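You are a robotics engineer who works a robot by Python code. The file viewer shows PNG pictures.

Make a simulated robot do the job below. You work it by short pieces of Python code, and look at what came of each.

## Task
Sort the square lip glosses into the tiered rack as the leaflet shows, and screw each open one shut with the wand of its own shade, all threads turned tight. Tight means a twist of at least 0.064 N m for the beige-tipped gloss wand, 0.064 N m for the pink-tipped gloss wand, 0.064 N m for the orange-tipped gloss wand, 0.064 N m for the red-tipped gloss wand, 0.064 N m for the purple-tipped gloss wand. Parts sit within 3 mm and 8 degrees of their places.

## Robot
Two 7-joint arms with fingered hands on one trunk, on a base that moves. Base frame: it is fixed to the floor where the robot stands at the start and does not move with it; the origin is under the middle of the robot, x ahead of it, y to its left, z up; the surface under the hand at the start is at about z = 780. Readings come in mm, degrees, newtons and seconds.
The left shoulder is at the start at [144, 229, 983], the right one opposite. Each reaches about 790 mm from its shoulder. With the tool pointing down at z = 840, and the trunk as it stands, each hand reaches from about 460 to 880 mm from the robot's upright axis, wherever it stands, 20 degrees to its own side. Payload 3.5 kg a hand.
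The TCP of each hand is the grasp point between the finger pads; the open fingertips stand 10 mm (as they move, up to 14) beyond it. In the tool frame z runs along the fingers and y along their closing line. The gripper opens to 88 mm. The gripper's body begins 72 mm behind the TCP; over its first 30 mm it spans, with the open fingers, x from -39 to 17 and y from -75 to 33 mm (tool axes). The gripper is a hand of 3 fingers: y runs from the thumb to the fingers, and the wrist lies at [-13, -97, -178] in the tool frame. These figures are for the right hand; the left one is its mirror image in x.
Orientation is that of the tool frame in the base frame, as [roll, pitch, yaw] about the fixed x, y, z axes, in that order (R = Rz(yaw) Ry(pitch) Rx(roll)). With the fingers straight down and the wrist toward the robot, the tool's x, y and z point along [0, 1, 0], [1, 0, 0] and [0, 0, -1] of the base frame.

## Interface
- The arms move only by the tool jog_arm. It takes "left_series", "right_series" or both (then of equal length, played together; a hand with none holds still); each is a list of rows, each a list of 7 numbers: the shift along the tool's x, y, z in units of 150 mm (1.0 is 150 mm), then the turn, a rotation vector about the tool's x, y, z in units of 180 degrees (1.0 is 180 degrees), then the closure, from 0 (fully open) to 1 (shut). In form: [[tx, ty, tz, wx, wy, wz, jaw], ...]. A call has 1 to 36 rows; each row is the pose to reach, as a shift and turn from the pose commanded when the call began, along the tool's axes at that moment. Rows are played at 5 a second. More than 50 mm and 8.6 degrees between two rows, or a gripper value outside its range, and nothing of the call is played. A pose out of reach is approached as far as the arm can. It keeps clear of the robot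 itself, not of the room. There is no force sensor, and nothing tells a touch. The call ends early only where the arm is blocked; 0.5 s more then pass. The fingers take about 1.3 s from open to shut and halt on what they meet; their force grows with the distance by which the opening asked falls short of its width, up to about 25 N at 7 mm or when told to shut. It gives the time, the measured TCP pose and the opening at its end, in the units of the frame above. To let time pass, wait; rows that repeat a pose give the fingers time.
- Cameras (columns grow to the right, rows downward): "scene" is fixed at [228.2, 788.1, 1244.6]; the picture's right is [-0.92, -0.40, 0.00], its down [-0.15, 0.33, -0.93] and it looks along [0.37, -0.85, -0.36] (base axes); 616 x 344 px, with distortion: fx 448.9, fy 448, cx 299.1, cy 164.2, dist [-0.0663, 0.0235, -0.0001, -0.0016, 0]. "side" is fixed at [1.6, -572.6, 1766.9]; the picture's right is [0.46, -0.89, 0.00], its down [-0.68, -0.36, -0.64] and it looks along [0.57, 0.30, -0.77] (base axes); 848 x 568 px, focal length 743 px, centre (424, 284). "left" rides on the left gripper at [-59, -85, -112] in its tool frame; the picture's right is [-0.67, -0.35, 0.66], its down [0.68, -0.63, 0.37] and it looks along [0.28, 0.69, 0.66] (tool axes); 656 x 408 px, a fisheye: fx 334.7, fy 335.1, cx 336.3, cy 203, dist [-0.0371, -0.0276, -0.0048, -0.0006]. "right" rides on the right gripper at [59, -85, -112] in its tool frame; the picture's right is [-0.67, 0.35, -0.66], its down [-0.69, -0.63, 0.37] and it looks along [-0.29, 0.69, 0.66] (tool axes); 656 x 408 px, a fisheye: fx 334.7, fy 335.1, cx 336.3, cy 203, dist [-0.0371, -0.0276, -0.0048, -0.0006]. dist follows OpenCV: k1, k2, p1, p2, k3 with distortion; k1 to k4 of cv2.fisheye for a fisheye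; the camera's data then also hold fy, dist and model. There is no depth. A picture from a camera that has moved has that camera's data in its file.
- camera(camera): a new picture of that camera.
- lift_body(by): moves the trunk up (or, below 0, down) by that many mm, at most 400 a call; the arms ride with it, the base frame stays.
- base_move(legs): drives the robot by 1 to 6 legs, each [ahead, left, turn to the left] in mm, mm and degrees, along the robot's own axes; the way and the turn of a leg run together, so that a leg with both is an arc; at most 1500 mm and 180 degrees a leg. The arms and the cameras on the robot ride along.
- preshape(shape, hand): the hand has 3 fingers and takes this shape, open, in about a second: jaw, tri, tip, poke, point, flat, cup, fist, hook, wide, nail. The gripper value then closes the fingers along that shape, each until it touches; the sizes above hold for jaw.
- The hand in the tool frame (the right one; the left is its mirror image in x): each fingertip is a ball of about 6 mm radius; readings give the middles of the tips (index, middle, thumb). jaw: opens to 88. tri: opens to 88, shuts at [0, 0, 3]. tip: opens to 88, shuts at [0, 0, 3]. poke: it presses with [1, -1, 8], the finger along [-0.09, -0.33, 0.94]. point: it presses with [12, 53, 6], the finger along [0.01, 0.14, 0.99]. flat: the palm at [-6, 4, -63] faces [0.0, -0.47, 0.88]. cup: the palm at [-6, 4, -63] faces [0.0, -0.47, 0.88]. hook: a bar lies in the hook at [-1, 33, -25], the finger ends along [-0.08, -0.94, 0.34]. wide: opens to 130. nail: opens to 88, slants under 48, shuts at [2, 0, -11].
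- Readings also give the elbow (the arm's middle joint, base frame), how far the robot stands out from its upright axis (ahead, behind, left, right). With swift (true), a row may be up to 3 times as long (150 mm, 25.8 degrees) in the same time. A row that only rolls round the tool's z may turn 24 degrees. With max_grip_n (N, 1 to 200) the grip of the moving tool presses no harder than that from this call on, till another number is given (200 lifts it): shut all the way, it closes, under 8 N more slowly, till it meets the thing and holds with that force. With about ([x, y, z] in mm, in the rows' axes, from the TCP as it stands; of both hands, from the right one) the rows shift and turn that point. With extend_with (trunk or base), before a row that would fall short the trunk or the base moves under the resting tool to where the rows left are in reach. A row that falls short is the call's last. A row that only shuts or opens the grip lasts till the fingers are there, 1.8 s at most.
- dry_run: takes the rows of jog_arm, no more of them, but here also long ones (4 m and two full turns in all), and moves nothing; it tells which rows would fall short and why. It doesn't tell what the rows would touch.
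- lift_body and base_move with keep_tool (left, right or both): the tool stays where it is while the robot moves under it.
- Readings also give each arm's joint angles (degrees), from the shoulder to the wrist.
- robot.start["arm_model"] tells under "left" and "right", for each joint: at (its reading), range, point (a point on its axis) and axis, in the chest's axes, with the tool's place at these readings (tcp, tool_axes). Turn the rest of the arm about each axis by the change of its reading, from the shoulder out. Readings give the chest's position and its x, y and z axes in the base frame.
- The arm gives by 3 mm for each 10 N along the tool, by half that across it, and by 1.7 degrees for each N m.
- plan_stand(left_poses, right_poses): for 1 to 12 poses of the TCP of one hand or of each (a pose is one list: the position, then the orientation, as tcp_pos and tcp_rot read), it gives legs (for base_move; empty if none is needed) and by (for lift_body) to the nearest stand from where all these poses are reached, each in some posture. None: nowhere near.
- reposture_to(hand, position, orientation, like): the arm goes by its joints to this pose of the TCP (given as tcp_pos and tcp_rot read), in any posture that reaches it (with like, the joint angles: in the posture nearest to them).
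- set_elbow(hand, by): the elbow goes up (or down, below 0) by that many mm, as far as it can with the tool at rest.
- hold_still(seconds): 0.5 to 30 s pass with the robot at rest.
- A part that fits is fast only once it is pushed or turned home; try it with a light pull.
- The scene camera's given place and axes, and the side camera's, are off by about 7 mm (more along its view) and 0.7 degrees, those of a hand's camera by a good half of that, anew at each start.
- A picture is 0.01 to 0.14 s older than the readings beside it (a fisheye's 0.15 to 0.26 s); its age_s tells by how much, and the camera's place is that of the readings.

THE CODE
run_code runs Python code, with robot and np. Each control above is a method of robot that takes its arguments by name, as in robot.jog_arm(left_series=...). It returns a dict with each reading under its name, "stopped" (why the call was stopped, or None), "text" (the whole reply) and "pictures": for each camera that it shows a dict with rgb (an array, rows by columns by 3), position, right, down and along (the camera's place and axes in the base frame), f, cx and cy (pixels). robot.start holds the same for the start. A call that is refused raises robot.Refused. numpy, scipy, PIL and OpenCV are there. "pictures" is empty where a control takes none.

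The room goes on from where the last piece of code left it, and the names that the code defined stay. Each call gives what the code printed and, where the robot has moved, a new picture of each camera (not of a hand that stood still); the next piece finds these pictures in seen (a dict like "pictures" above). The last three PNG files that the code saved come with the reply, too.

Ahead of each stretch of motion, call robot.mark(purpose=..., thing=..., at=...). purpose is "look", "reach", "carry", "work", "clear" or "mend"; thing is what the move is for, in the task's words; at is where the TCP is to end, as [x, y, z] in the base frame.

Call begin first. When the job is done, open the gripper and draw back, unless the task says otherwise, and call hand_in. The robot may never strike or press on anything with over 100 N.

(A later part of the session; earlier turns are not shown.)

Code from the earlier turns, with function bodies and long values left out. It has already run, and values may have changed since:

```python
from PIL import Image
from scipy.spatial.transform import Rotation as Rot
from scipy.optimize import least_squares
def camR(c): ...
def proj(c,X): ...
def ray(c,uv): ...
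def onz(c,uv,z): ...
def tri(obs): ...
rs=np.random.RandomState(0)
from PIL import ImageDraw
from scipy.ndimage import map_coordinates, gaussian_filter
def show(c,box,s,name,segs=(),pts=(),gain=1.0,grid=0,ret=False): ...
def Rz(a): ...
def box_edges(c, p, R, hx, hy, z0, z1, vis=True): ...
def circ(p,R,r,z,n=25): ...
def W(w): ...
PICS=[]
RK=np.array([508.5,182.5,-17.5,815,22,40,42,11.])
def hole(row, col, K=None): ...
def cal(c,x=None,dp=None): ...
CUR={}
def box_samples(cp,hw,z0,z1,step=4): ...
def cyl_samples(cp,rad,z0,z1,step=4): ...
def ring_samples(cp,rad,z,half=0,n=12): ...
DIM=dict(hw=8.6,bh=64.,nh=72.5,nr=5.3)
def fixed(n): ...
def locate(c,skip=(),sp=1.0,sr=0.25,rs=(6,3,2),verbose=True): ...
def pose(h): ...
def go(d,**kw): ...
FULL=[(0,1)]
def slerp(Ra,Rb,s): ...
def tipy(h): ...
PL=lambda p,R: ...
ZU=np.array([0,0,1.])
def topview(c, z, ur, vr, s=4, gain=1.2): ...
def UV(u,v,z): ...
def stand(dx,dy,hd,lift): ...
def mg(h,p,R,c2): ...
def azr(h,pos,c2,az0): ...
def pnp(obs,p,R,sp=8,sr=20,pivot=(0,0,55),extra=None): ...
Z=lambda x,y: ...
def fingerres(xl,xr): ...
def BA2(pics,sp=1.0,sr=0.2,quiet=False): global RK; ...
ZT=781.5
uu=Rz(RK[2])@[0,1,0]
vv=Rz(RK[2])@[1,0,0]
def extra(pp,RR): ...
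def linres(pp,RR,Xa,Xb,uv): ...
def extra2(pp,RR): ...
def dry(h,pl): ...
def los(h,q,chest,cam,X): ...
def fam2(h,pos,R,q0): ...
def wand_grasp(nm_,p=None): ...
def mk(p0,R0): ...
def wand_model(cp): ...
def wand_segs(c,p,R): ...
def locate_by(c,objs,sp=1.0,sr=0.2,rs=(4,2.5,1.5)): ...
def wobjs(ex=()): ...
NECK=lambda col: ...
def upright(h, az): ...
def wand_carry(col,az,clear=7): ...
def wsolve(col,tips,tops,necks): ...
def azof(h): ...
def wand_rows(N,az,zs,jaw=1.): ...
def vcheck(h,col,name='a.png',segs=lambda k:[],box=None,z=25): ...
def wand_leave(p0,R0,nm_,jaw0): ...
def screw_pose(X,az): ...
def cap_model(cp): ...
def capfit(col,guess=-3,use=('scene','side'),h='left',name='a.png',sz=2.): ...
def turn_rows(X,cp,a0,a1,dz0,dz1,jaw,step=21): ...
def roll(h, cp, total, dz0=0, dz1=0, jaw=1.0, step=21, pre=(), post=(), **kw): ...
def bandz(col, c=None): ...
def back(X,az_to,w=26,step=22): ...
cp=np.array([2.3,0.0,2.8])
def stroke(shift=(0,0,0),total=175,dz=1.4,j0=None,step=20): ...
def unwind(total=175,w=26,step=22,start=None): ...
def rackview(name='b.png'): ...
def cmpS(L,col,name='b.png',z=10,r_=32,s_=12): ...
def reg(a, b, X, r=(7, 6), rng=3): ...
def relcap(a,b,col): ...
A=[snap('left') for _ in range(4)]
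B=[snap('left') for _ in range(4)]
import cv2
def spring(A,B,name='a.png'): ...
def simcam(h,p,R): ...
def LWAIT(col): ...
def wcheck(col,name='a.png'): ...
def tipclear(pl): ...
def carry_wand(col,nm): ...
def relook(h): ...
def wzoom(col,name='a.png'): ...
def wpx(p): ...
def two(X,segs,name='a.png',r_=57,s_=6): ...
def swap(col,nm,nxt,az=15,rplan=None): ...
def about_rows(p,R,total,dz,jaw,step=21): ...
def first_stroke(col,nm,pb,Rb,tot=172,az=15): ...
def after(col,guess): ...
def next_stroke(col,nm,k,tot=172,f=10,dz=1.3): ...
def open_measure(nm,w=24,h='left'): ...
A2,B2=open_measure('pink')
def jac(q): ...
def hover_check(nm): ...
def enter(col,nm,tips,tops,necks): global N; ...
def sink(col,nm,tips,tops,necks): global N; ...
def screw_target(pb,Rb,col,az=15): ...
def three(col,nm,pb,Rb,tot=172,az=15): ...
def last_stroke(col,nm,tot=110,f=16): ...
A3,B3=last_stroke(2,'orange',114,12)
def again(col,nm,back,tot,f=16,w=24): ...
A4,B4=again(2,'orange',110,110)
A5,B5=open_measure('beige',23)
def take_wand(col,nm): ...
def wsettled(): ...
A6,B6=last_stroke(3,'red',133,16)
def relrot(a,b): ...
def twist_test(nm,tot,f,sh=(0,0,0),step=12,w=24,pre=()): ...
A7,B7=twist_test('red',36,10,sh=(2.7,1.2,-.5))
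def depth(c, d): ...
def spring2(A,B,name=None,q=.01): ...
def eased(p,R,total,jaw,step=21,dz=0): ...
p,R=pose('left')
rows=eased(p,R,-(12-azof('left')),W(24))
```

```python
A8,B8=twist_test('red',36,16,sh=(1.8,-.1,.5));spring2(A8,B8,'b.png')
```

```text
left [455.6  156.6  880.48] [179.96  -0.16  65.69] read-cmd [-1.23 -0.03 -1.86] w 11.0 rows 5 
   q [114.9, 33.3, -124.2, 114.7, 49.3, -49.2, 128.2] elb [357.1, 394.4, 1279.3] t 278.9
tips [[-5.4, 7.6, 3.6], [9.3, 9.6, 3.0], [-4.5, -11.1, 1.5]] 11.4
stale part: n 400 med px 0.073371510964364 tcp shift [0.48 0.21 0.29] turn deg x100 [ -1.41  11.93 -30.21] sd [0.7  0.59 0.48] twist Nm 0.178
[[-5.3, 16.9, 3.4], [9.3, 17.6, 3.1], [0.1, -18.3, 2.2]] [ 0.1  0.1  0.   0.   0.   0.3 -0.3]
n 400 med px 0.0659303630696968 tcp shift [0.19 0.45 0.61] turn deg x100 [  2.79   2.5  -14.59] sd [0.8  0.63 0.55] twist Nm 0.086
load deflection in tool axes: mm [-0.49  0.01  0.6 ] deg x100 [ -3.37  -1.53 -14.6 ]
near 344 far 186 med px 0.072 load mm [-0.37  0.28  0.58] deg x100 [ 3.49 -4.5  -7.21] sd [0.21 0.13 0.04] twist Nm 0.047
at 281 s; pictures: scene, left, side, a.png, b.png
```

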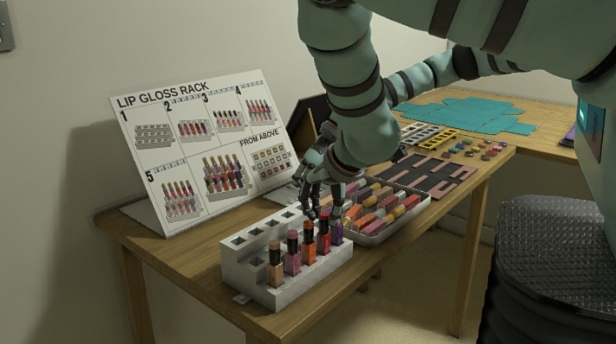

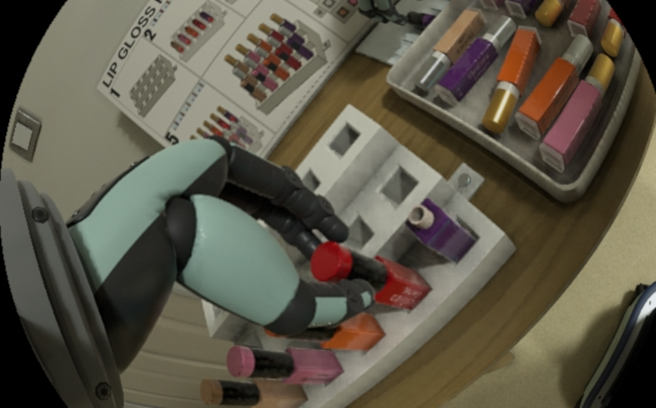

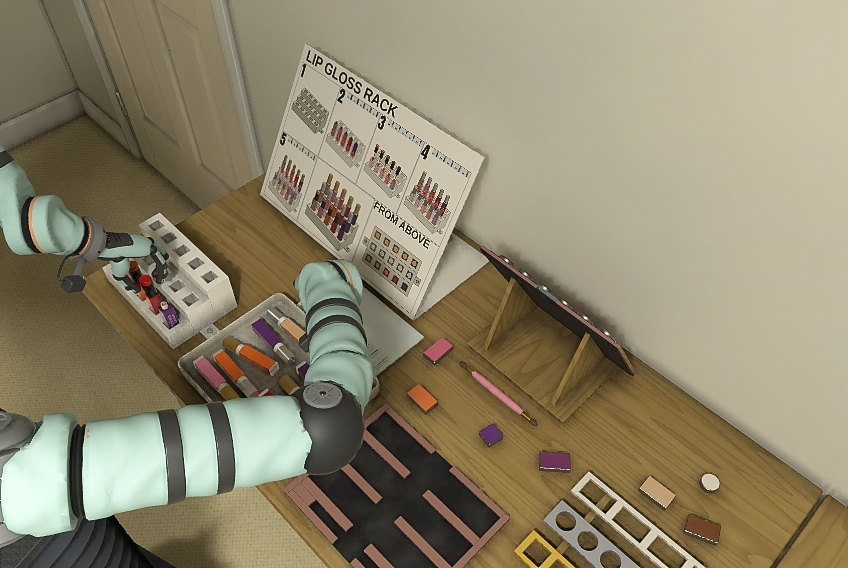

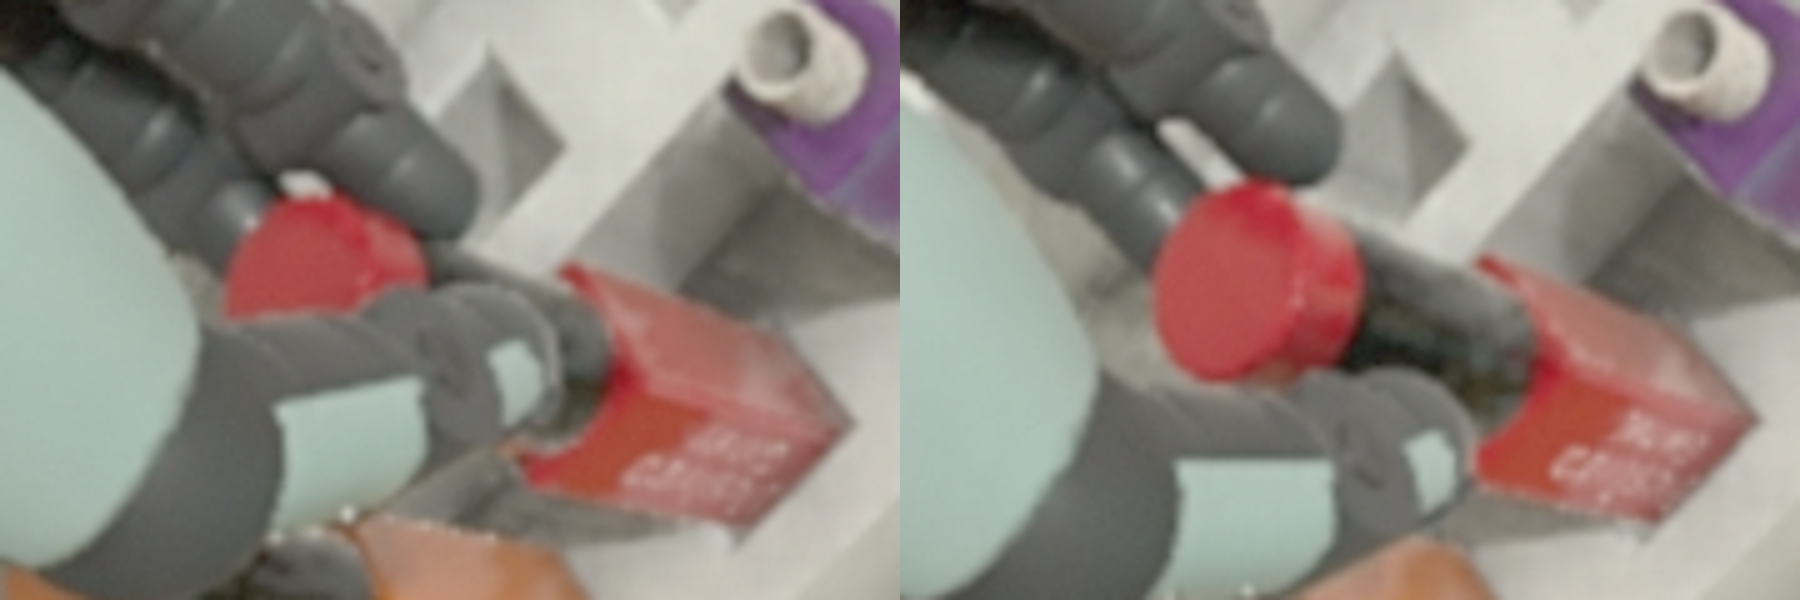

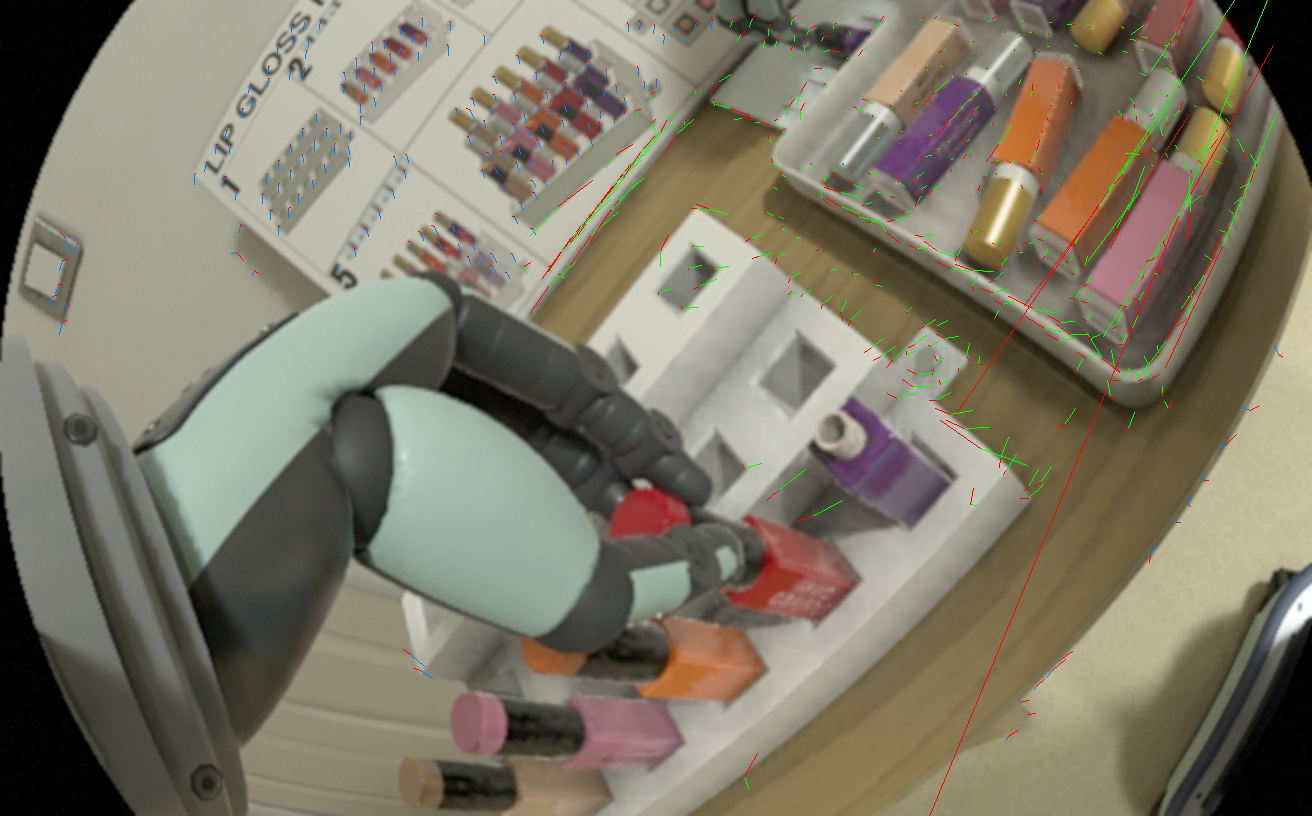

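```python
cs,cd=fixed('scene')[1],fixed('side')[1]
LP=[tri([(cs,np.array(a,float)),(cd,np.array(b,float))]) for a,b in(((109,97),(305,45)),((262,69),(484,157)),((166,238),(260,197)))];print(LP)
L0,L1,L2=[x[0] for x in LP];Ln=np.cross(L1-L0,L2-L0);Ln/=np.linalg.norm(Ln)
print([Rz(RK[2]).T@(onz(cd,p,ZT)-[RK[0],RK[1],0]) for p in((78,285),(262,168),(330,560),(830,490))])
depth0=depth
def depth(c,d):
    C=c['position'];t=((L0-C)@Ln)/(d@Ln);X=C+d*t;ab=np.linalg.lstsq(np.c_[L1-L0,L2-L0],X-L0,rcond=None)[0];b=depth0(c,d)
    if t>0 and -.02<ab[0]<1.02 and -.02<ab[1]<1.0 and (b[1]!=1 or t<b[0]): return (t,1)
    if b[1]==1:
        X=C+d*b[0]
        if -80<X@uu<198 and 345<X@vv<565: return((798-C[2])/d[2],1)
    if b[1]==2:
        X=C+d*(ZT-C[2])/d[2] if d[2]<0 else C+d*2000;a_,b_=Rz(RK[2])[:2,:2].T@(X[:2]-RK[:2])
        if -125<a_<0 and b_<150: return (0,0)
        tw=(760-C@vv)/(d@vv) if d@vv>0 else 1e9;return (min(b[0],tw,1300),2)
    return b
for nm,a,b in(('beige s5',A,B),('pink',A2,B2),('orange12',A3,B3),('orange16',A4,B4),('beige2',A5,B5),('red16',A6,B6),('red10',A7,B7)): print(nm,end=' ');spring2(a,b)
print('red16/36',end=' ');spring2(A8,B8,'a.png')
```

```text
[(array([ 915.19,  144.4 , 1044.52]), [array([0.5, 0.6]), array([-0. , -0.8])]), (array([ 787.03, -255.64, 1045.84]), [array([-0.6, -0.6]), array([-0.2,  1.5])]), (array([774.13, 190.35, 782.15]), [array([0.7, 0.6]), array([ 0.2, -0.9])])]
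[array([-105.03,  127.46,  781.5 ]), array([302.78, 149.86, 781.5 ]), array([ -99.29, -538.61,  781.5 ]), array([ 464.83, -956.53,  781.5 ])]
beige s5 near 226 far 11 med px 0.042 load mm [0.29 0.36 0.55] deg x100 [-5.61 17.91 -6.7 ] sd [0.63 0.34 0.5 ] twist Nm 0.045
pink near 237 far 65 med px 0.137 load mm [0.48 0.44 0.31] deg x100 [-12.22  12.12 -65.54] sd [0.45 0.56 0.54] twist Nm 0.392
orange12 near 200 far 55 med px 0.105 load mm [-0.17  0.58  0.39] deg x100 [-16.22   0.13   6.36] sd [0.56 0.71 0.64] twist Nm -0.029
orange16 near 212 far 59 med px 0.144 load mm [ 1.29  0.01 -0.22] deg x100 [ -6.76  33.29 -69.91] sd [1.01 0.79 1.21] twist Nm 0.411
beige2 near 316 far 13 med px 0.046 load mm [-1.14  1.24  0.91] deg x100 [ 13.07   8.65 -59.44] sd [0.53 0.44 0.36] twist Nm 0.369
red16 near 134 far 50 med px 0.163 load mm [ 1.46 -0.43 -0.58] deg x100 [-2.01  0.82 -3.77] sd [2.23 0.89 1.56] twist Nm 0.016
red10 near 134 far 49 med px 0.103 load mm [0.4  0.98 0.51] deg x100 [ -2.76   2.59 -10.55] sd [0.53 0.52 0.2 ] twist Nm 0.077
red16/36 near 506 far 11 med px 0.054 load mm [-0.55 -0.01  0.53] deg x100 [ -1.34  -0.05 -14.77] sd [0.37 0.63 0.48] twist Nm 0.087
at 281 s; pictures: a.png
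```

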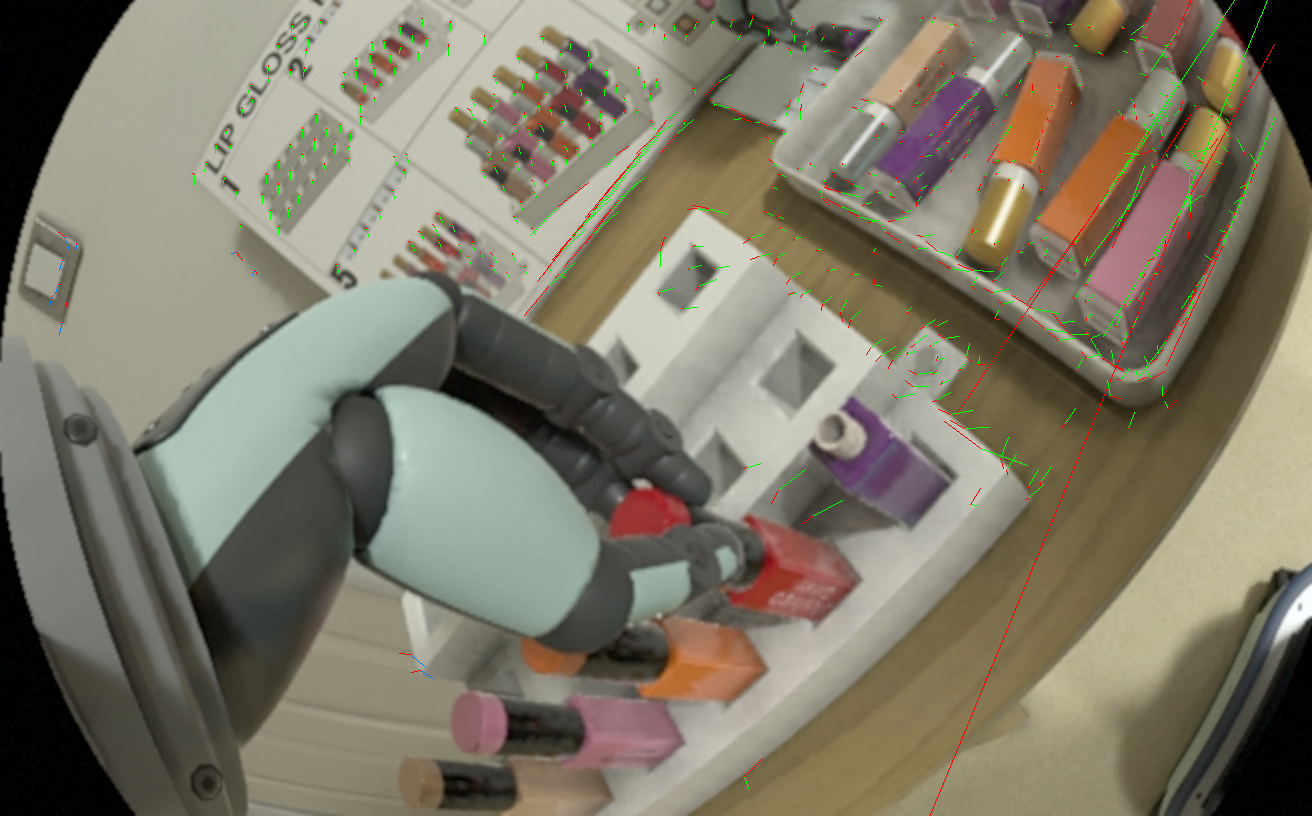

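```python
hover_check('purple')
```

```text
locate_by n 29 in 23 shift [ 0.43 -0.31 -0.51 -0.05 -0.01 -0.03]
[587.15 -84.23 820.14] [586.87 -83.28 796.07]
at 281 s; pictures: a.png
```

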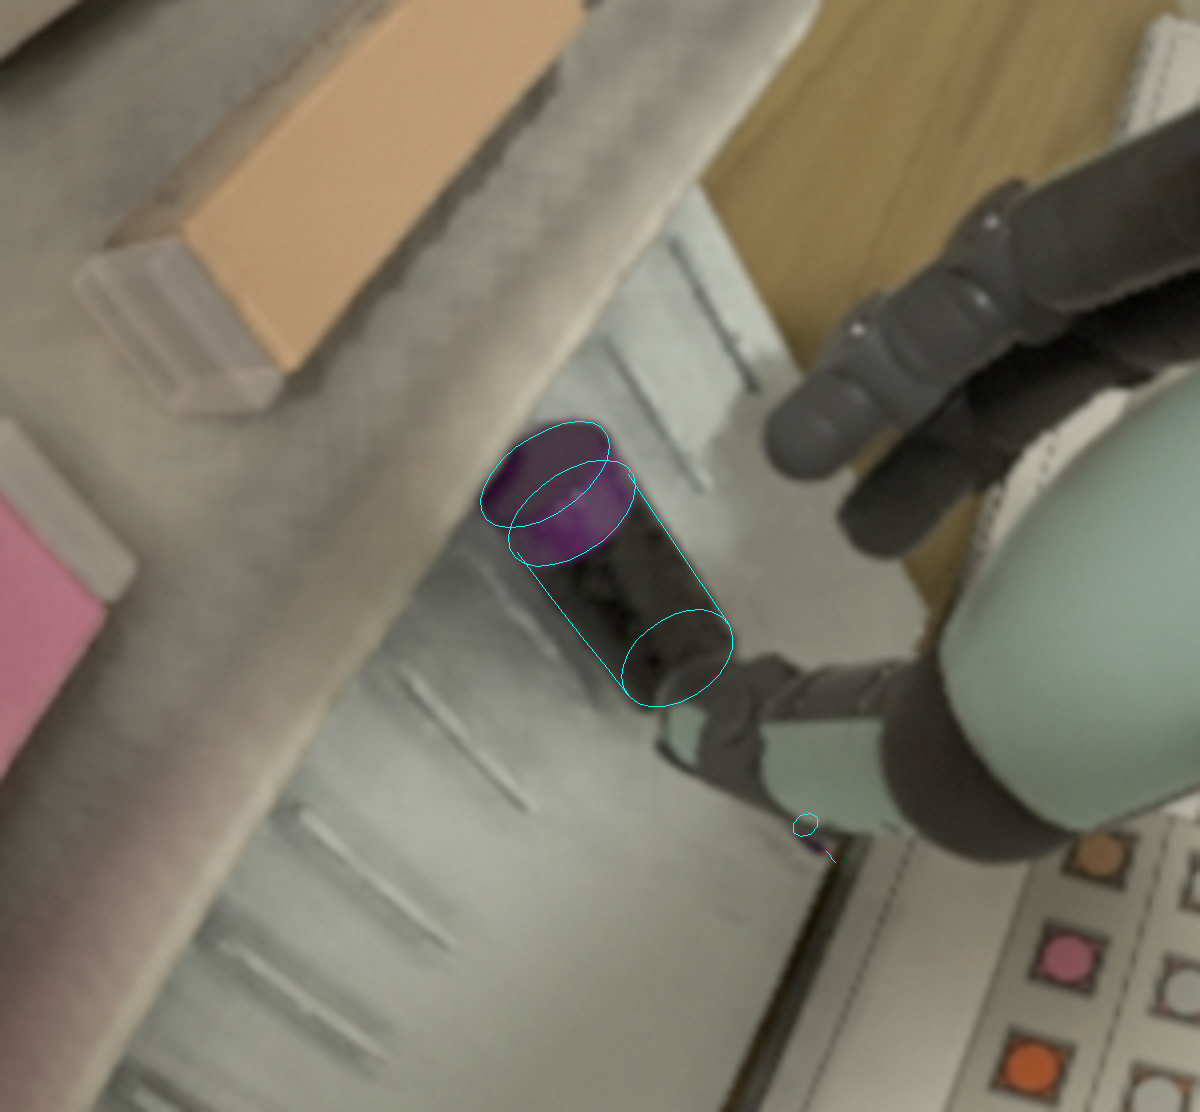

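```python
w=take_wand(4,'purple');assert 10.5<w<16.5
carry_wand(4,'purple');wzoom(4)
```

```text
locate n 26 in 17 rms px 0.51 shift from first guess [-0.19 -0.32 -0.26  0.01 -0.03  0.01]
left [476.02 220.96 919.98] [-179.77    0.15   64.84] read-cmd [-0.06  0.79 -0.32] w 23.7 rows 7 
   q [121.3, 46.6, -129.7, 118.6, 48.3, -37.6, 116.0] elb [325.9, 453.7, 1314.6] t 283.5
right [587.09 -82.89 796.09] [179.9   22.25 162.59] read-cmd [0.63 1.15 0.64] w 13.1 rows 7 
   q [59.6, 56.7, -71.4, 81.1, 97.1, -31.1, -43.6] elb [274.4, -298.2, 1079.0] t 283.5
[[4.6, 12.3, 2.5], [-9.3, 13.1, 3.0], [-0.6, -13.5, 1.8]]
locate n 48 in 37 rms px 0.43 shift from first guess [ 0.99 -0.24 -1.   -0.05 -0.17  0.01]
tip clearance 18.776729159433216
right [445.27 119.36 933.69] [178.26 -62.38 113.63] read-cmd [ 0.16  0.78 -1.19] w 12.0 rows 17 
   q [63.4, 59.5, -77.5, 109.3, 128.7, -7.6, 15.6] elb [276.4, -302.1, 1101.3] t 287.9
locate n 46 in 32 rms px 0.41 shift from first guess [ 0.55  0.05 -0.44 -0.05 -0.11  0.02]
locate n 9 in 8 rms px 0.51 shift from first guess [-0.21  0.51  0.37  0.16 -0.03  0.08]
tip-neck [-0.68  1.6   6.59] lean [ 0.05 -0.11]
at 288 s; pictures: scene, right, left, side, b.png, a.png
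```

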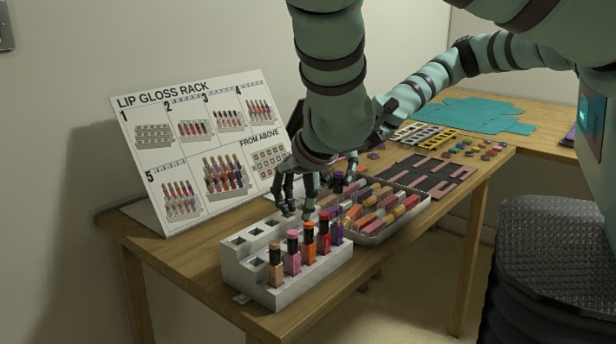

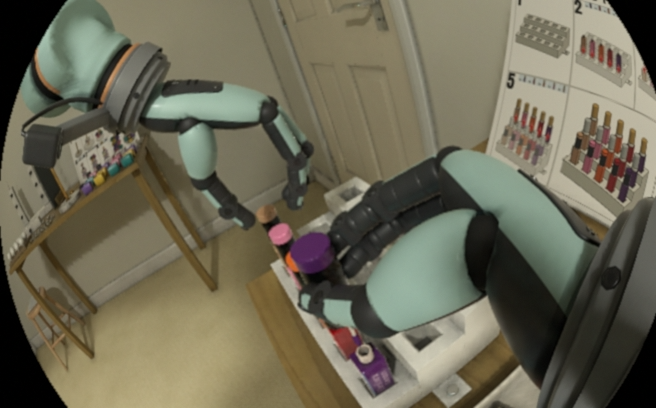

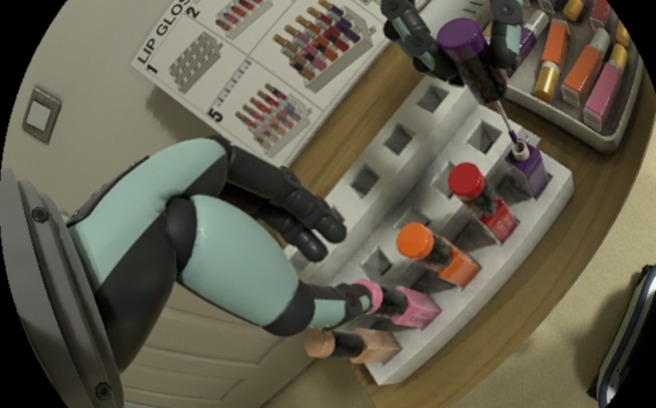

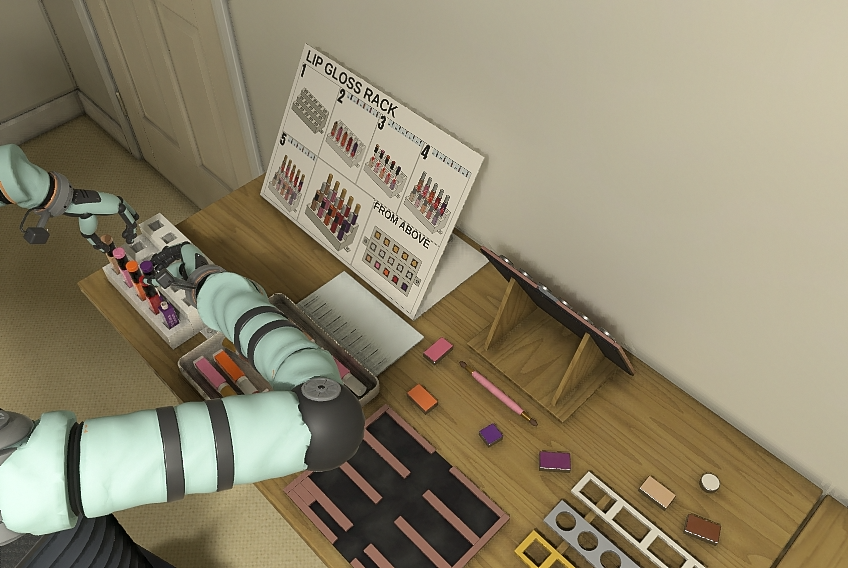

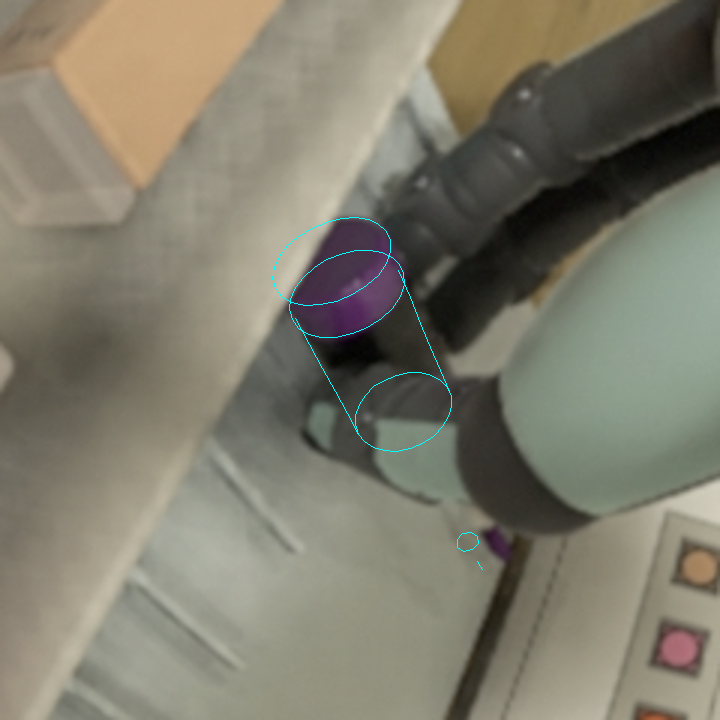

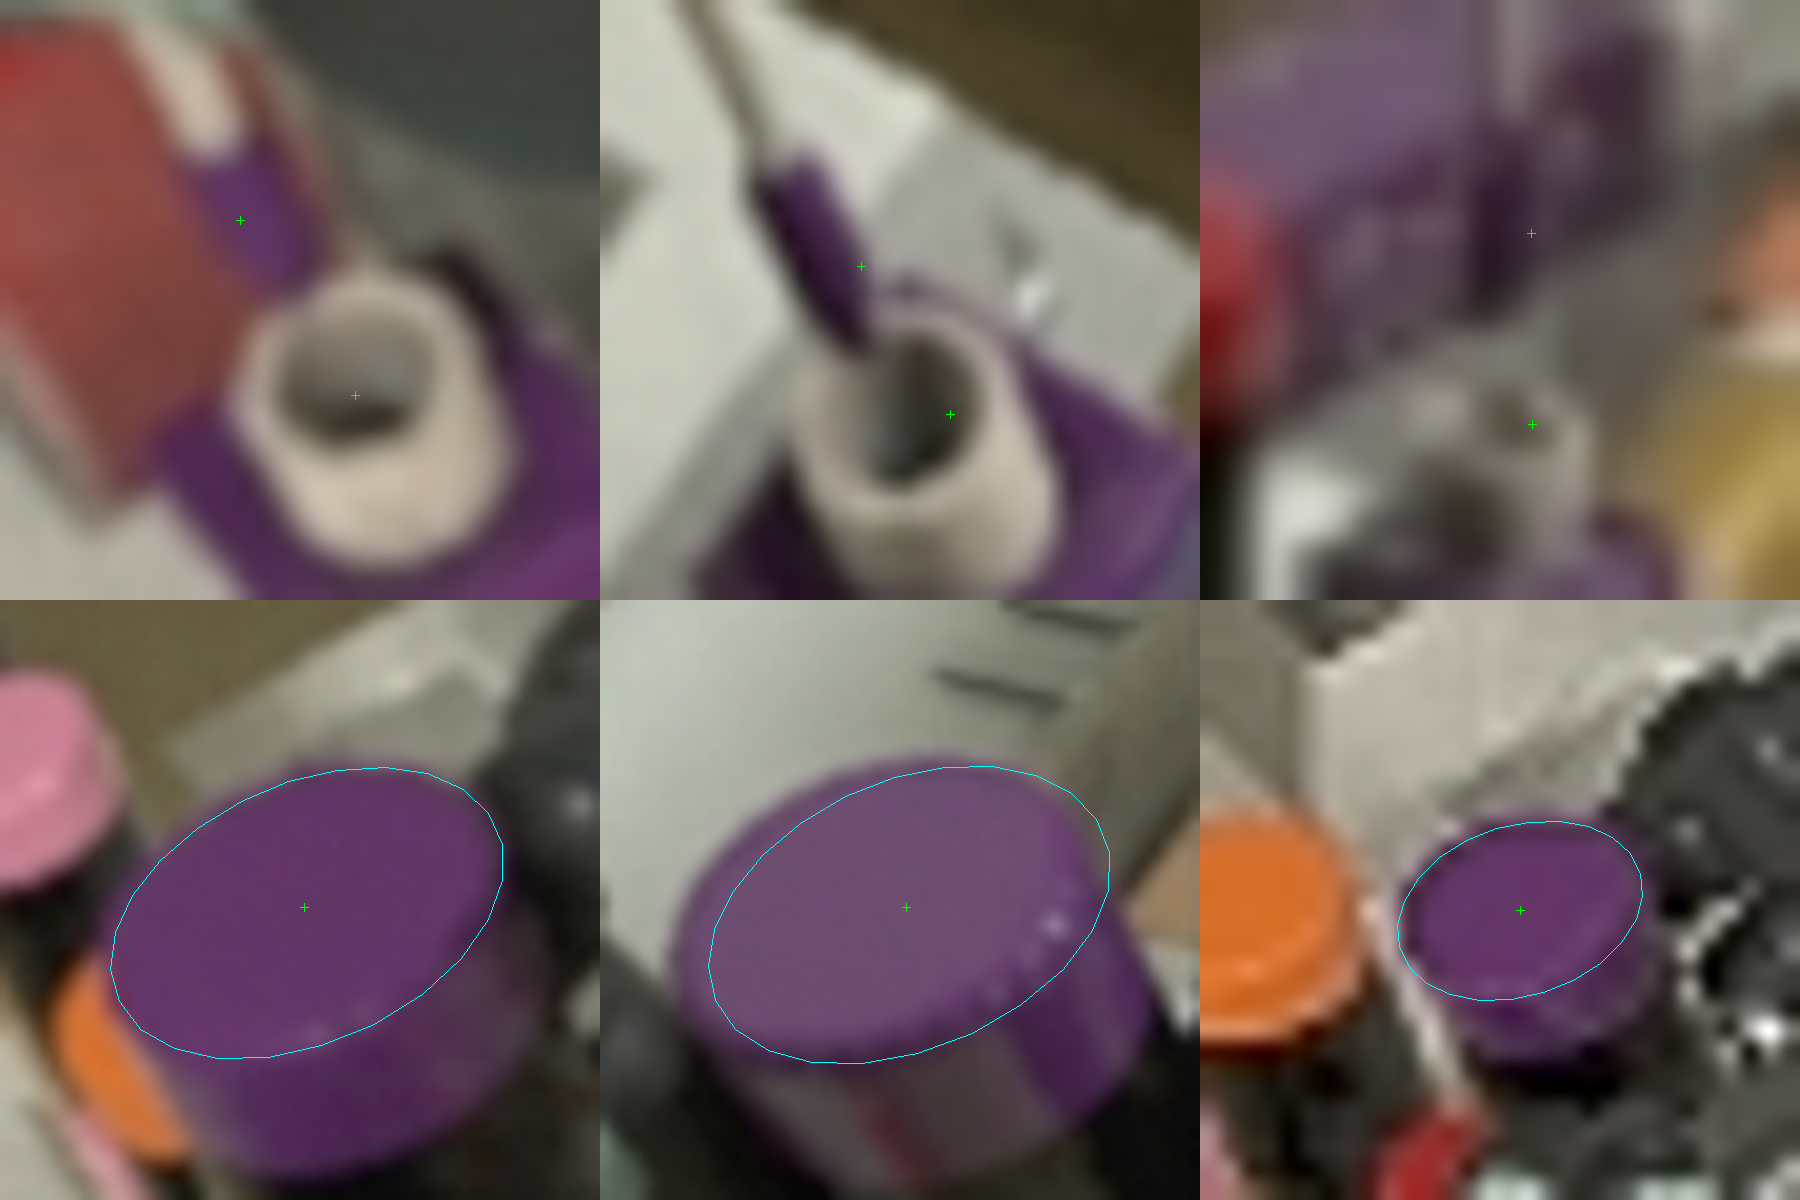

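```python
enter(4,'purple',[(255,212),(818,255),(1505,222)],[(298,903),(876,905),(1520,905)],[(355,378),(905,410),(1512,415)])
```

```text
neck-model [0.91 0.81 0.56] [array([ 0.4, -0.9]), array([1. , 0.1]), array([-0.,  0.])]
pnp res [ 0.45 -2.26  1.89 -0.07  0.55  0.12  1.02 -2.38  2.48  0.85 -0.14 -0.44] x [ 0.66  0.32  0.35 -0.36 -0.5  -0.  ]
in hand [-14.44   0.53   9.77] axis [ 89.04   0.92 -45.51] xaxis [ -0.82 100.     0.43]
tip-neck [-0.39  1.08  6.38] lean [-0.54  0.07]
direct [-0.27  1.14 13.21] [array([ 0.5, -1.2]), array([0.7, 0.1]), array([0.2, 0.1])] direct-model [ 0.19 -0.   -0.17]
right [445.69 118.43 922.31] [179.1  -62.89 112.93] read-cmd [ 0.67 -1.16 -1.96] w 12.0 rows 5 
   q [60.1, 58.3, -75.1, 107.8, 129.0, -9.4, 14.4] elb [270.3, -301.0, 1087.6] t 289.1
locate n 40 in 27 rms px 0.43 shift from first guess [-0.35 -0.08 -0.32  0.04  0.05 -0.01]
locate n 10 in 6 rms px 0.47 shift from first guess [-0.71  0.17  0.23  0.14  0.06  0.01]
tip-neck [-0.03  0.64 -4.68] lean [ 0.17 -0.01]
at 289 s; pictures: scene, right, side, a.png
```

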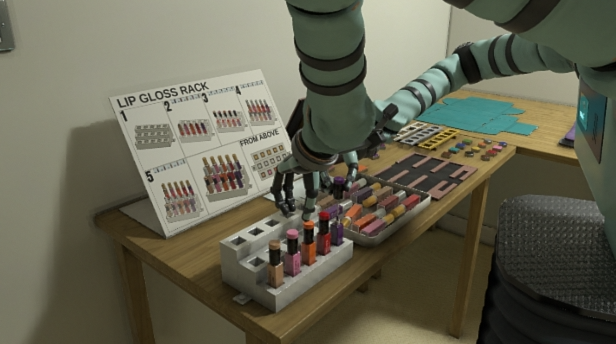

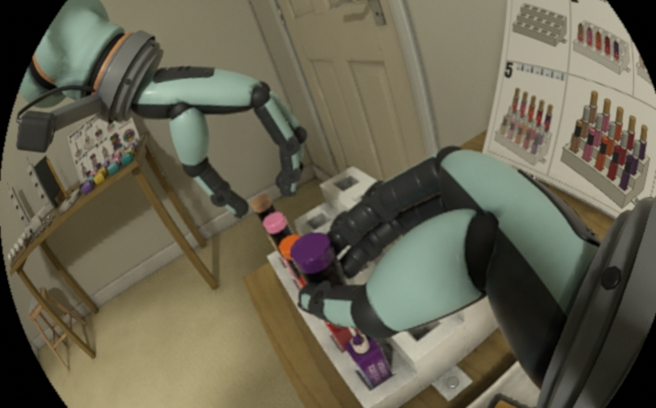

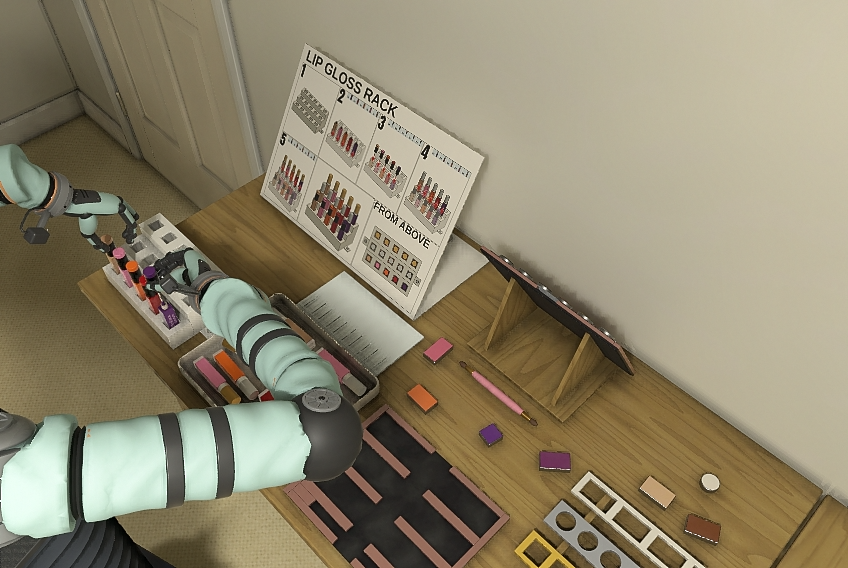

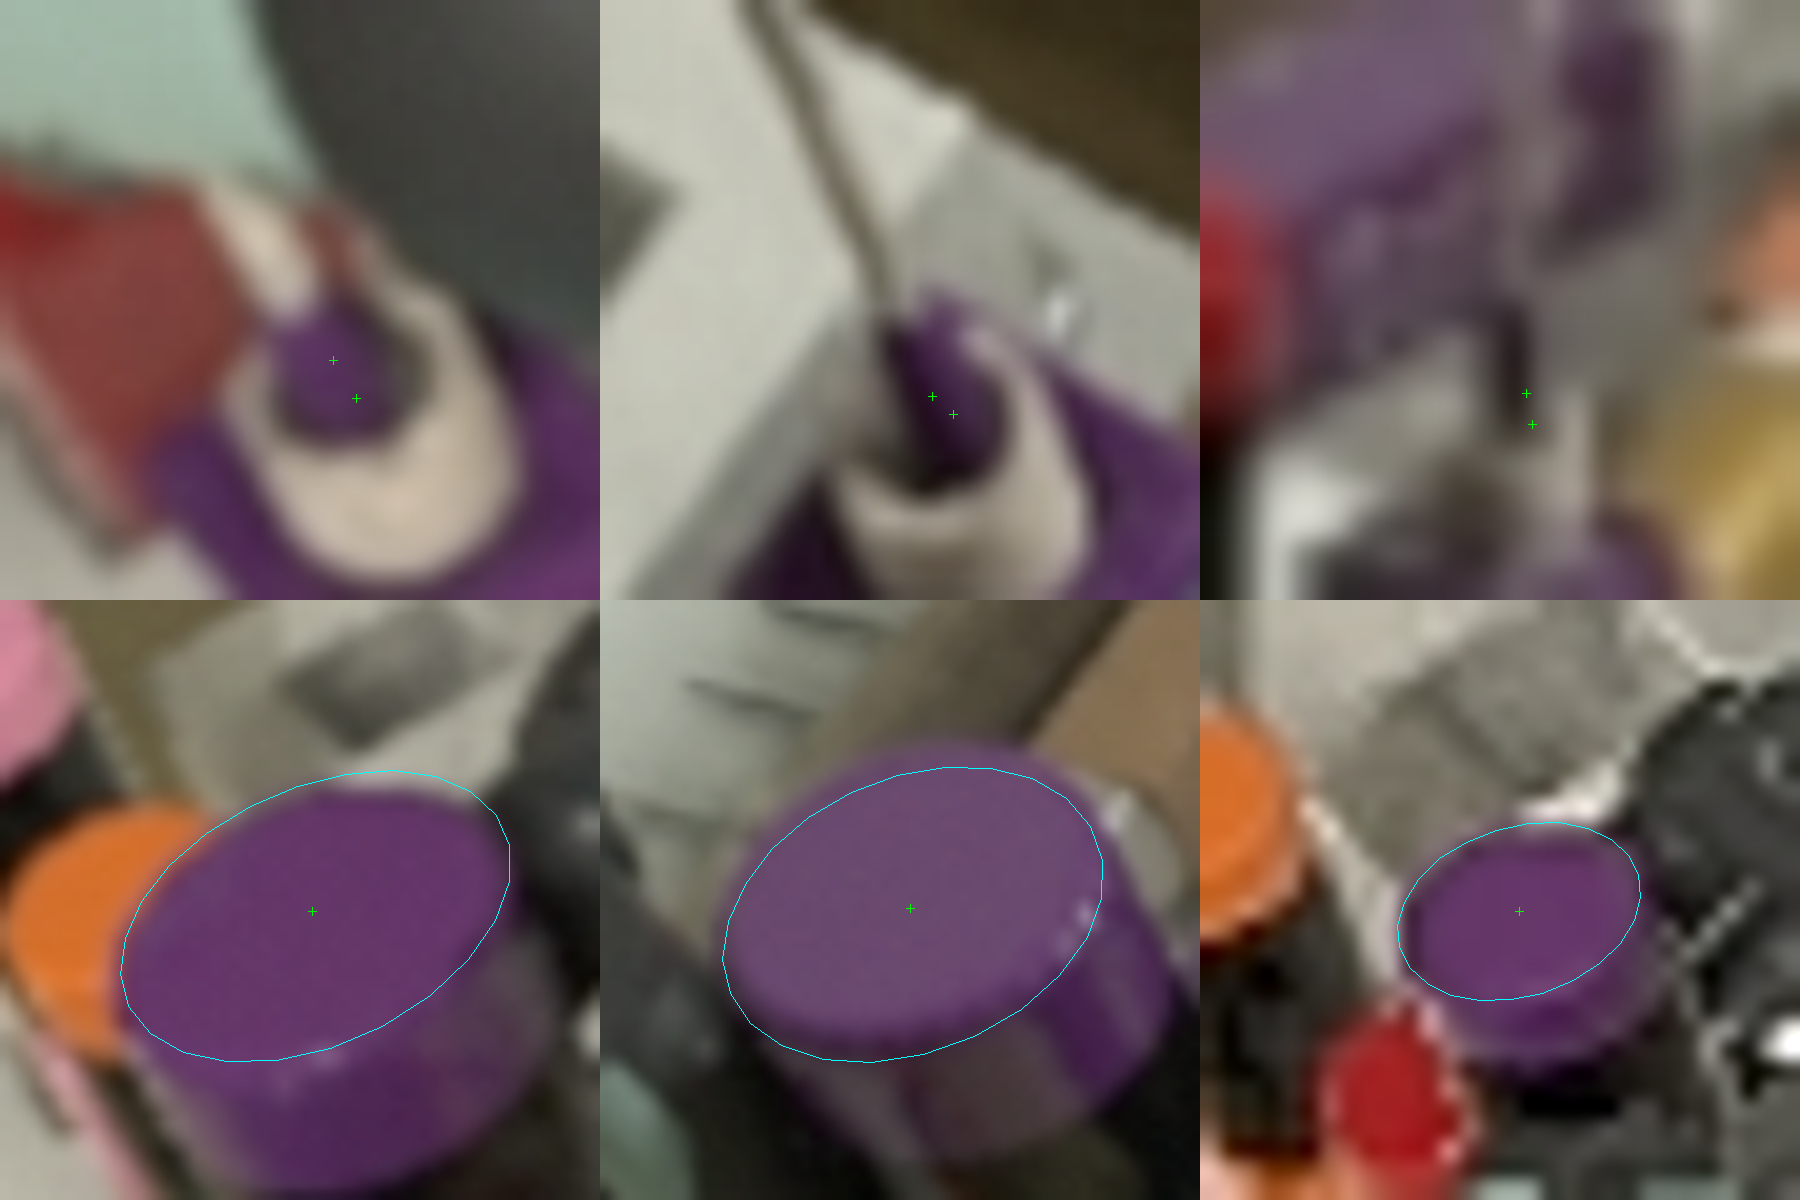

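```python
sink(4,'purple',[(335,365),(945,390),(1515,380)],[(308,925),(905,888),(1522,915)],[(348,380),(935,422),(1515,415)])
```

```text
neck-model [0.32 0.82 0.59] [array([ 0.1, -0.4]), array([-0.1, -0.2]), array([0.2, 0.1])]
pnp res [-0.49  0.01 -0.72 -0.57  1.27  0.43  1.04 -2.29  2.47  0.9  -0.09 -0.15] x [-0.32 -0.5   0.38  0.18  0.01  0.  ]
in hand [-14.23   0.06   9.32] axis [ 88.9    0.82 -45.77] xaxis [ -0.72 100.     0.38]
tip-neck [-0.57 -0.56 -4.88] lean [ 0.23 -0.18]
right [445.53 118.58 875.14] [179.15 -62.58 112.86] read-cmd [-0.12 -2.29  0.3 ] w 12.9 rows 7 
   q [51.4, 52.7, -69.6, 101.2, 128.2, -13.8, 9.1] elb [258.3, -290.7, 1042.1] t 291.0
locate n 38 in 28 rms px 0.45 shift from first guess [ 0.32 -0.39 -0.63  0.   -0.03 -0.  ]
foot-neck [ 0.78 -0.07 -1.9 ]
at 291 s; pictures: scene, right, side, a.png
```

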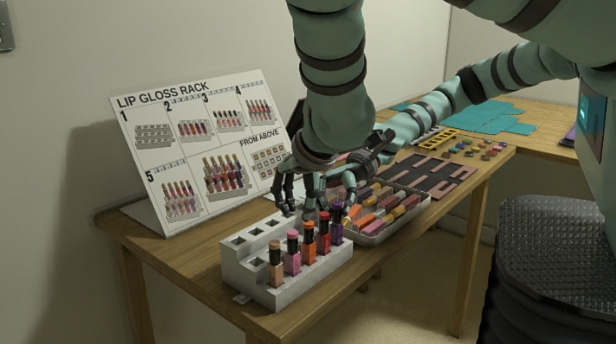

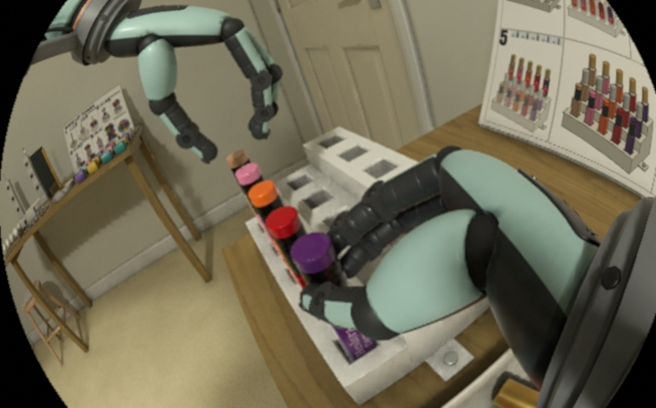

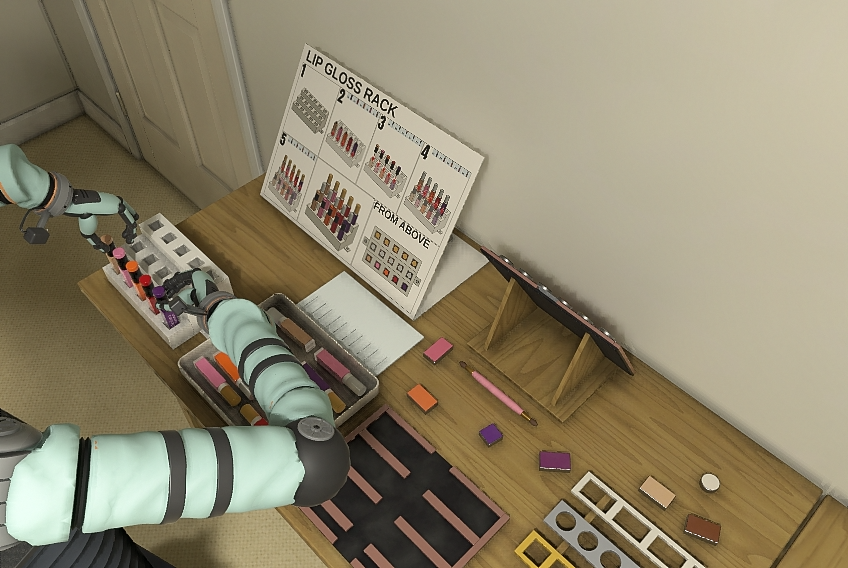

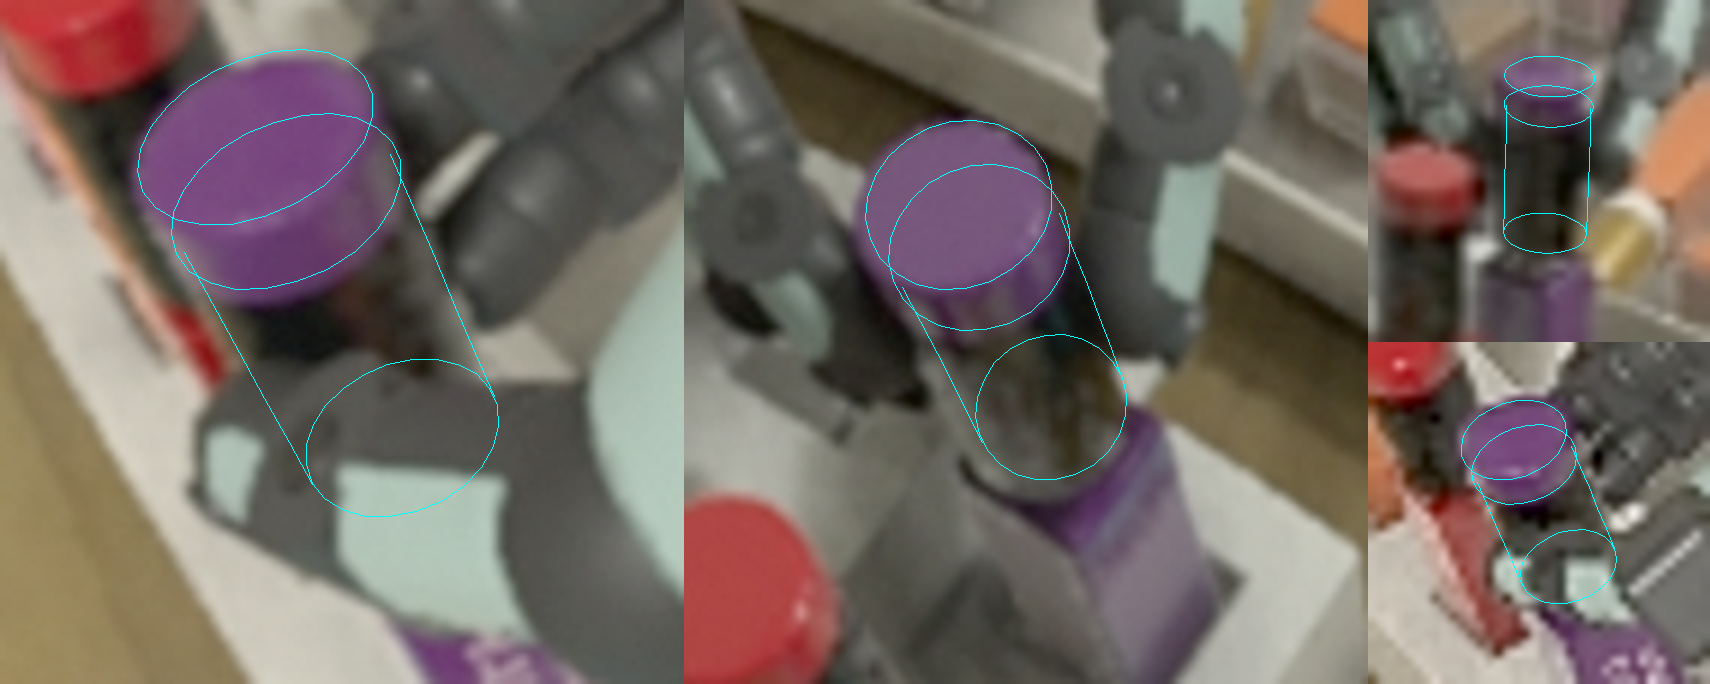

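```python
print(DIM,[ (i,c['tag']) for i,c in enumerate(PICS) if c['name']=='right'][-45:])
CD=dict(hw=8.5,bh=65.,zc=72.,rc=8.3,r=8.2,L=102.5,z=793.5)
def gl_pose(u,v,yaw):
    a=np.cos(np.radians(yaw))*uu+np.sin(np.radians(yaw))*vv;return UV(u,v,CD['z']),np.c_[ZU,np.cross(a,ZU),a]
GP={'silver beige':[70,525,0],'silver pink':[48,527,180],'silver purple':[171,488,180],'silver orange':[160,409,181.5],'silver red':[48,417,180],
    'gold purple':[48,488,180],'gold beige':[-54,455,0],'gold orange':[75,459,-14],'gold pink':[171,380,180],'gold red':[-54,382,0]}
def gl_model(cp):
    up=cp[2]>CD['L'];dn=cp[2]<CD['zc']
    return box_samples(cp,CD['hw'],0,CD['bh'],step=6)+cyl_samples(cp,CD['r'],CD['zc']+2,CD['L']-2,4)+ring_samples(cp,CD['r'],CD['L'],-1 if up else 1,n=10)+ring_samples(cp,CD['rc'],CD['zc'],1,n=10)
def gl_segs(c,p,R):
    cp=R.T@(c['position']-p);s=cyl_samples(cp,CD['r'],CD['zc'],CD['L'],100)
    return box_edges(c,p,R,CD['hw'],CD['hw'],0,CD['bh'])+[circ(p,R,CD['r'],CD['L']),circ(p,R,CD['rc'],CD['zc']),(p+R@s[0][0],p+R@s[1][0]),(p+R@s[2][0],p+R@s[3][0])]
def allsegs(c): return sum([gl_segs(c,*gl_pose(*g)) for g in GP.values() if (gl_pose(*g)[0]-c['position'])@c['along']>-20],[])
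ridx={c['tag']:c for c in PICS if c['name']=='right'}
o=Image.new('RGB',(1800,1632))
for k,t in enumerate(['hover purple','hover red','hover orange']): cc=cal(ridx[t]);o.paste(show(cc,(0,0,450,408),2,'',allsegs(cc),gain=1.3,ret=True),(900*(k%2),816*(k//2)))
cc=cal(B8[-1]);o.paste(show(cc,(356,0,656,272),3,'',allsegs(cc),gain=1.3,ret=True),(900,816));o.save('a.png')
```

```text
{'hw': 8.55, 'bh': 65.0, 'nh': 73.2, 'nr': 4.8} [(21, 'purple over f5'), (22, 'purple in'), (23, 'purple released'), (24, 'at beige'), (25, 'beige held'), (26, 'beige mid'), (27, 'tray view'), (29, 'beige over f1'), (31, 'beige lined'), (32, 'beige in'), (33, 'beige released'), (34, 'hover wand beige'), (35, 'at wand beige'), (36, 'wand beige held'), (37, 'wand over beige'), (38, 'wand lined'), (39, 'wand down'), (40, 'wand released'), (41, 'over beige cap'), (51, 'hover pink'), (53, 'pink wand held'), (54, 'wand over pink'), (56, 'pink entering'), (58, 'pink down'), (60, 'wand released'), (62, 'over pink cap'), (67, 'hover orange'), (69, 'orange wand held'), (70, 'wand over orange'), (72, 'orange entering'), (74, 'orange down'), (76, 'wand released'), (78, 'over orange cap'), (86, 'hover red'), (88, 'red wand held'), (89, 'wand over red'), (91, 'red entering'), (93, 'red down'), (95, 'wand released'), (97, 'over red cap'), (105, 'hover purple'), (107, 'purple wand held'), (108, 'wand over purple'), (110, 'purple entering'), (112, 'purple down')]
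at 291 s; pictures: a.png
```

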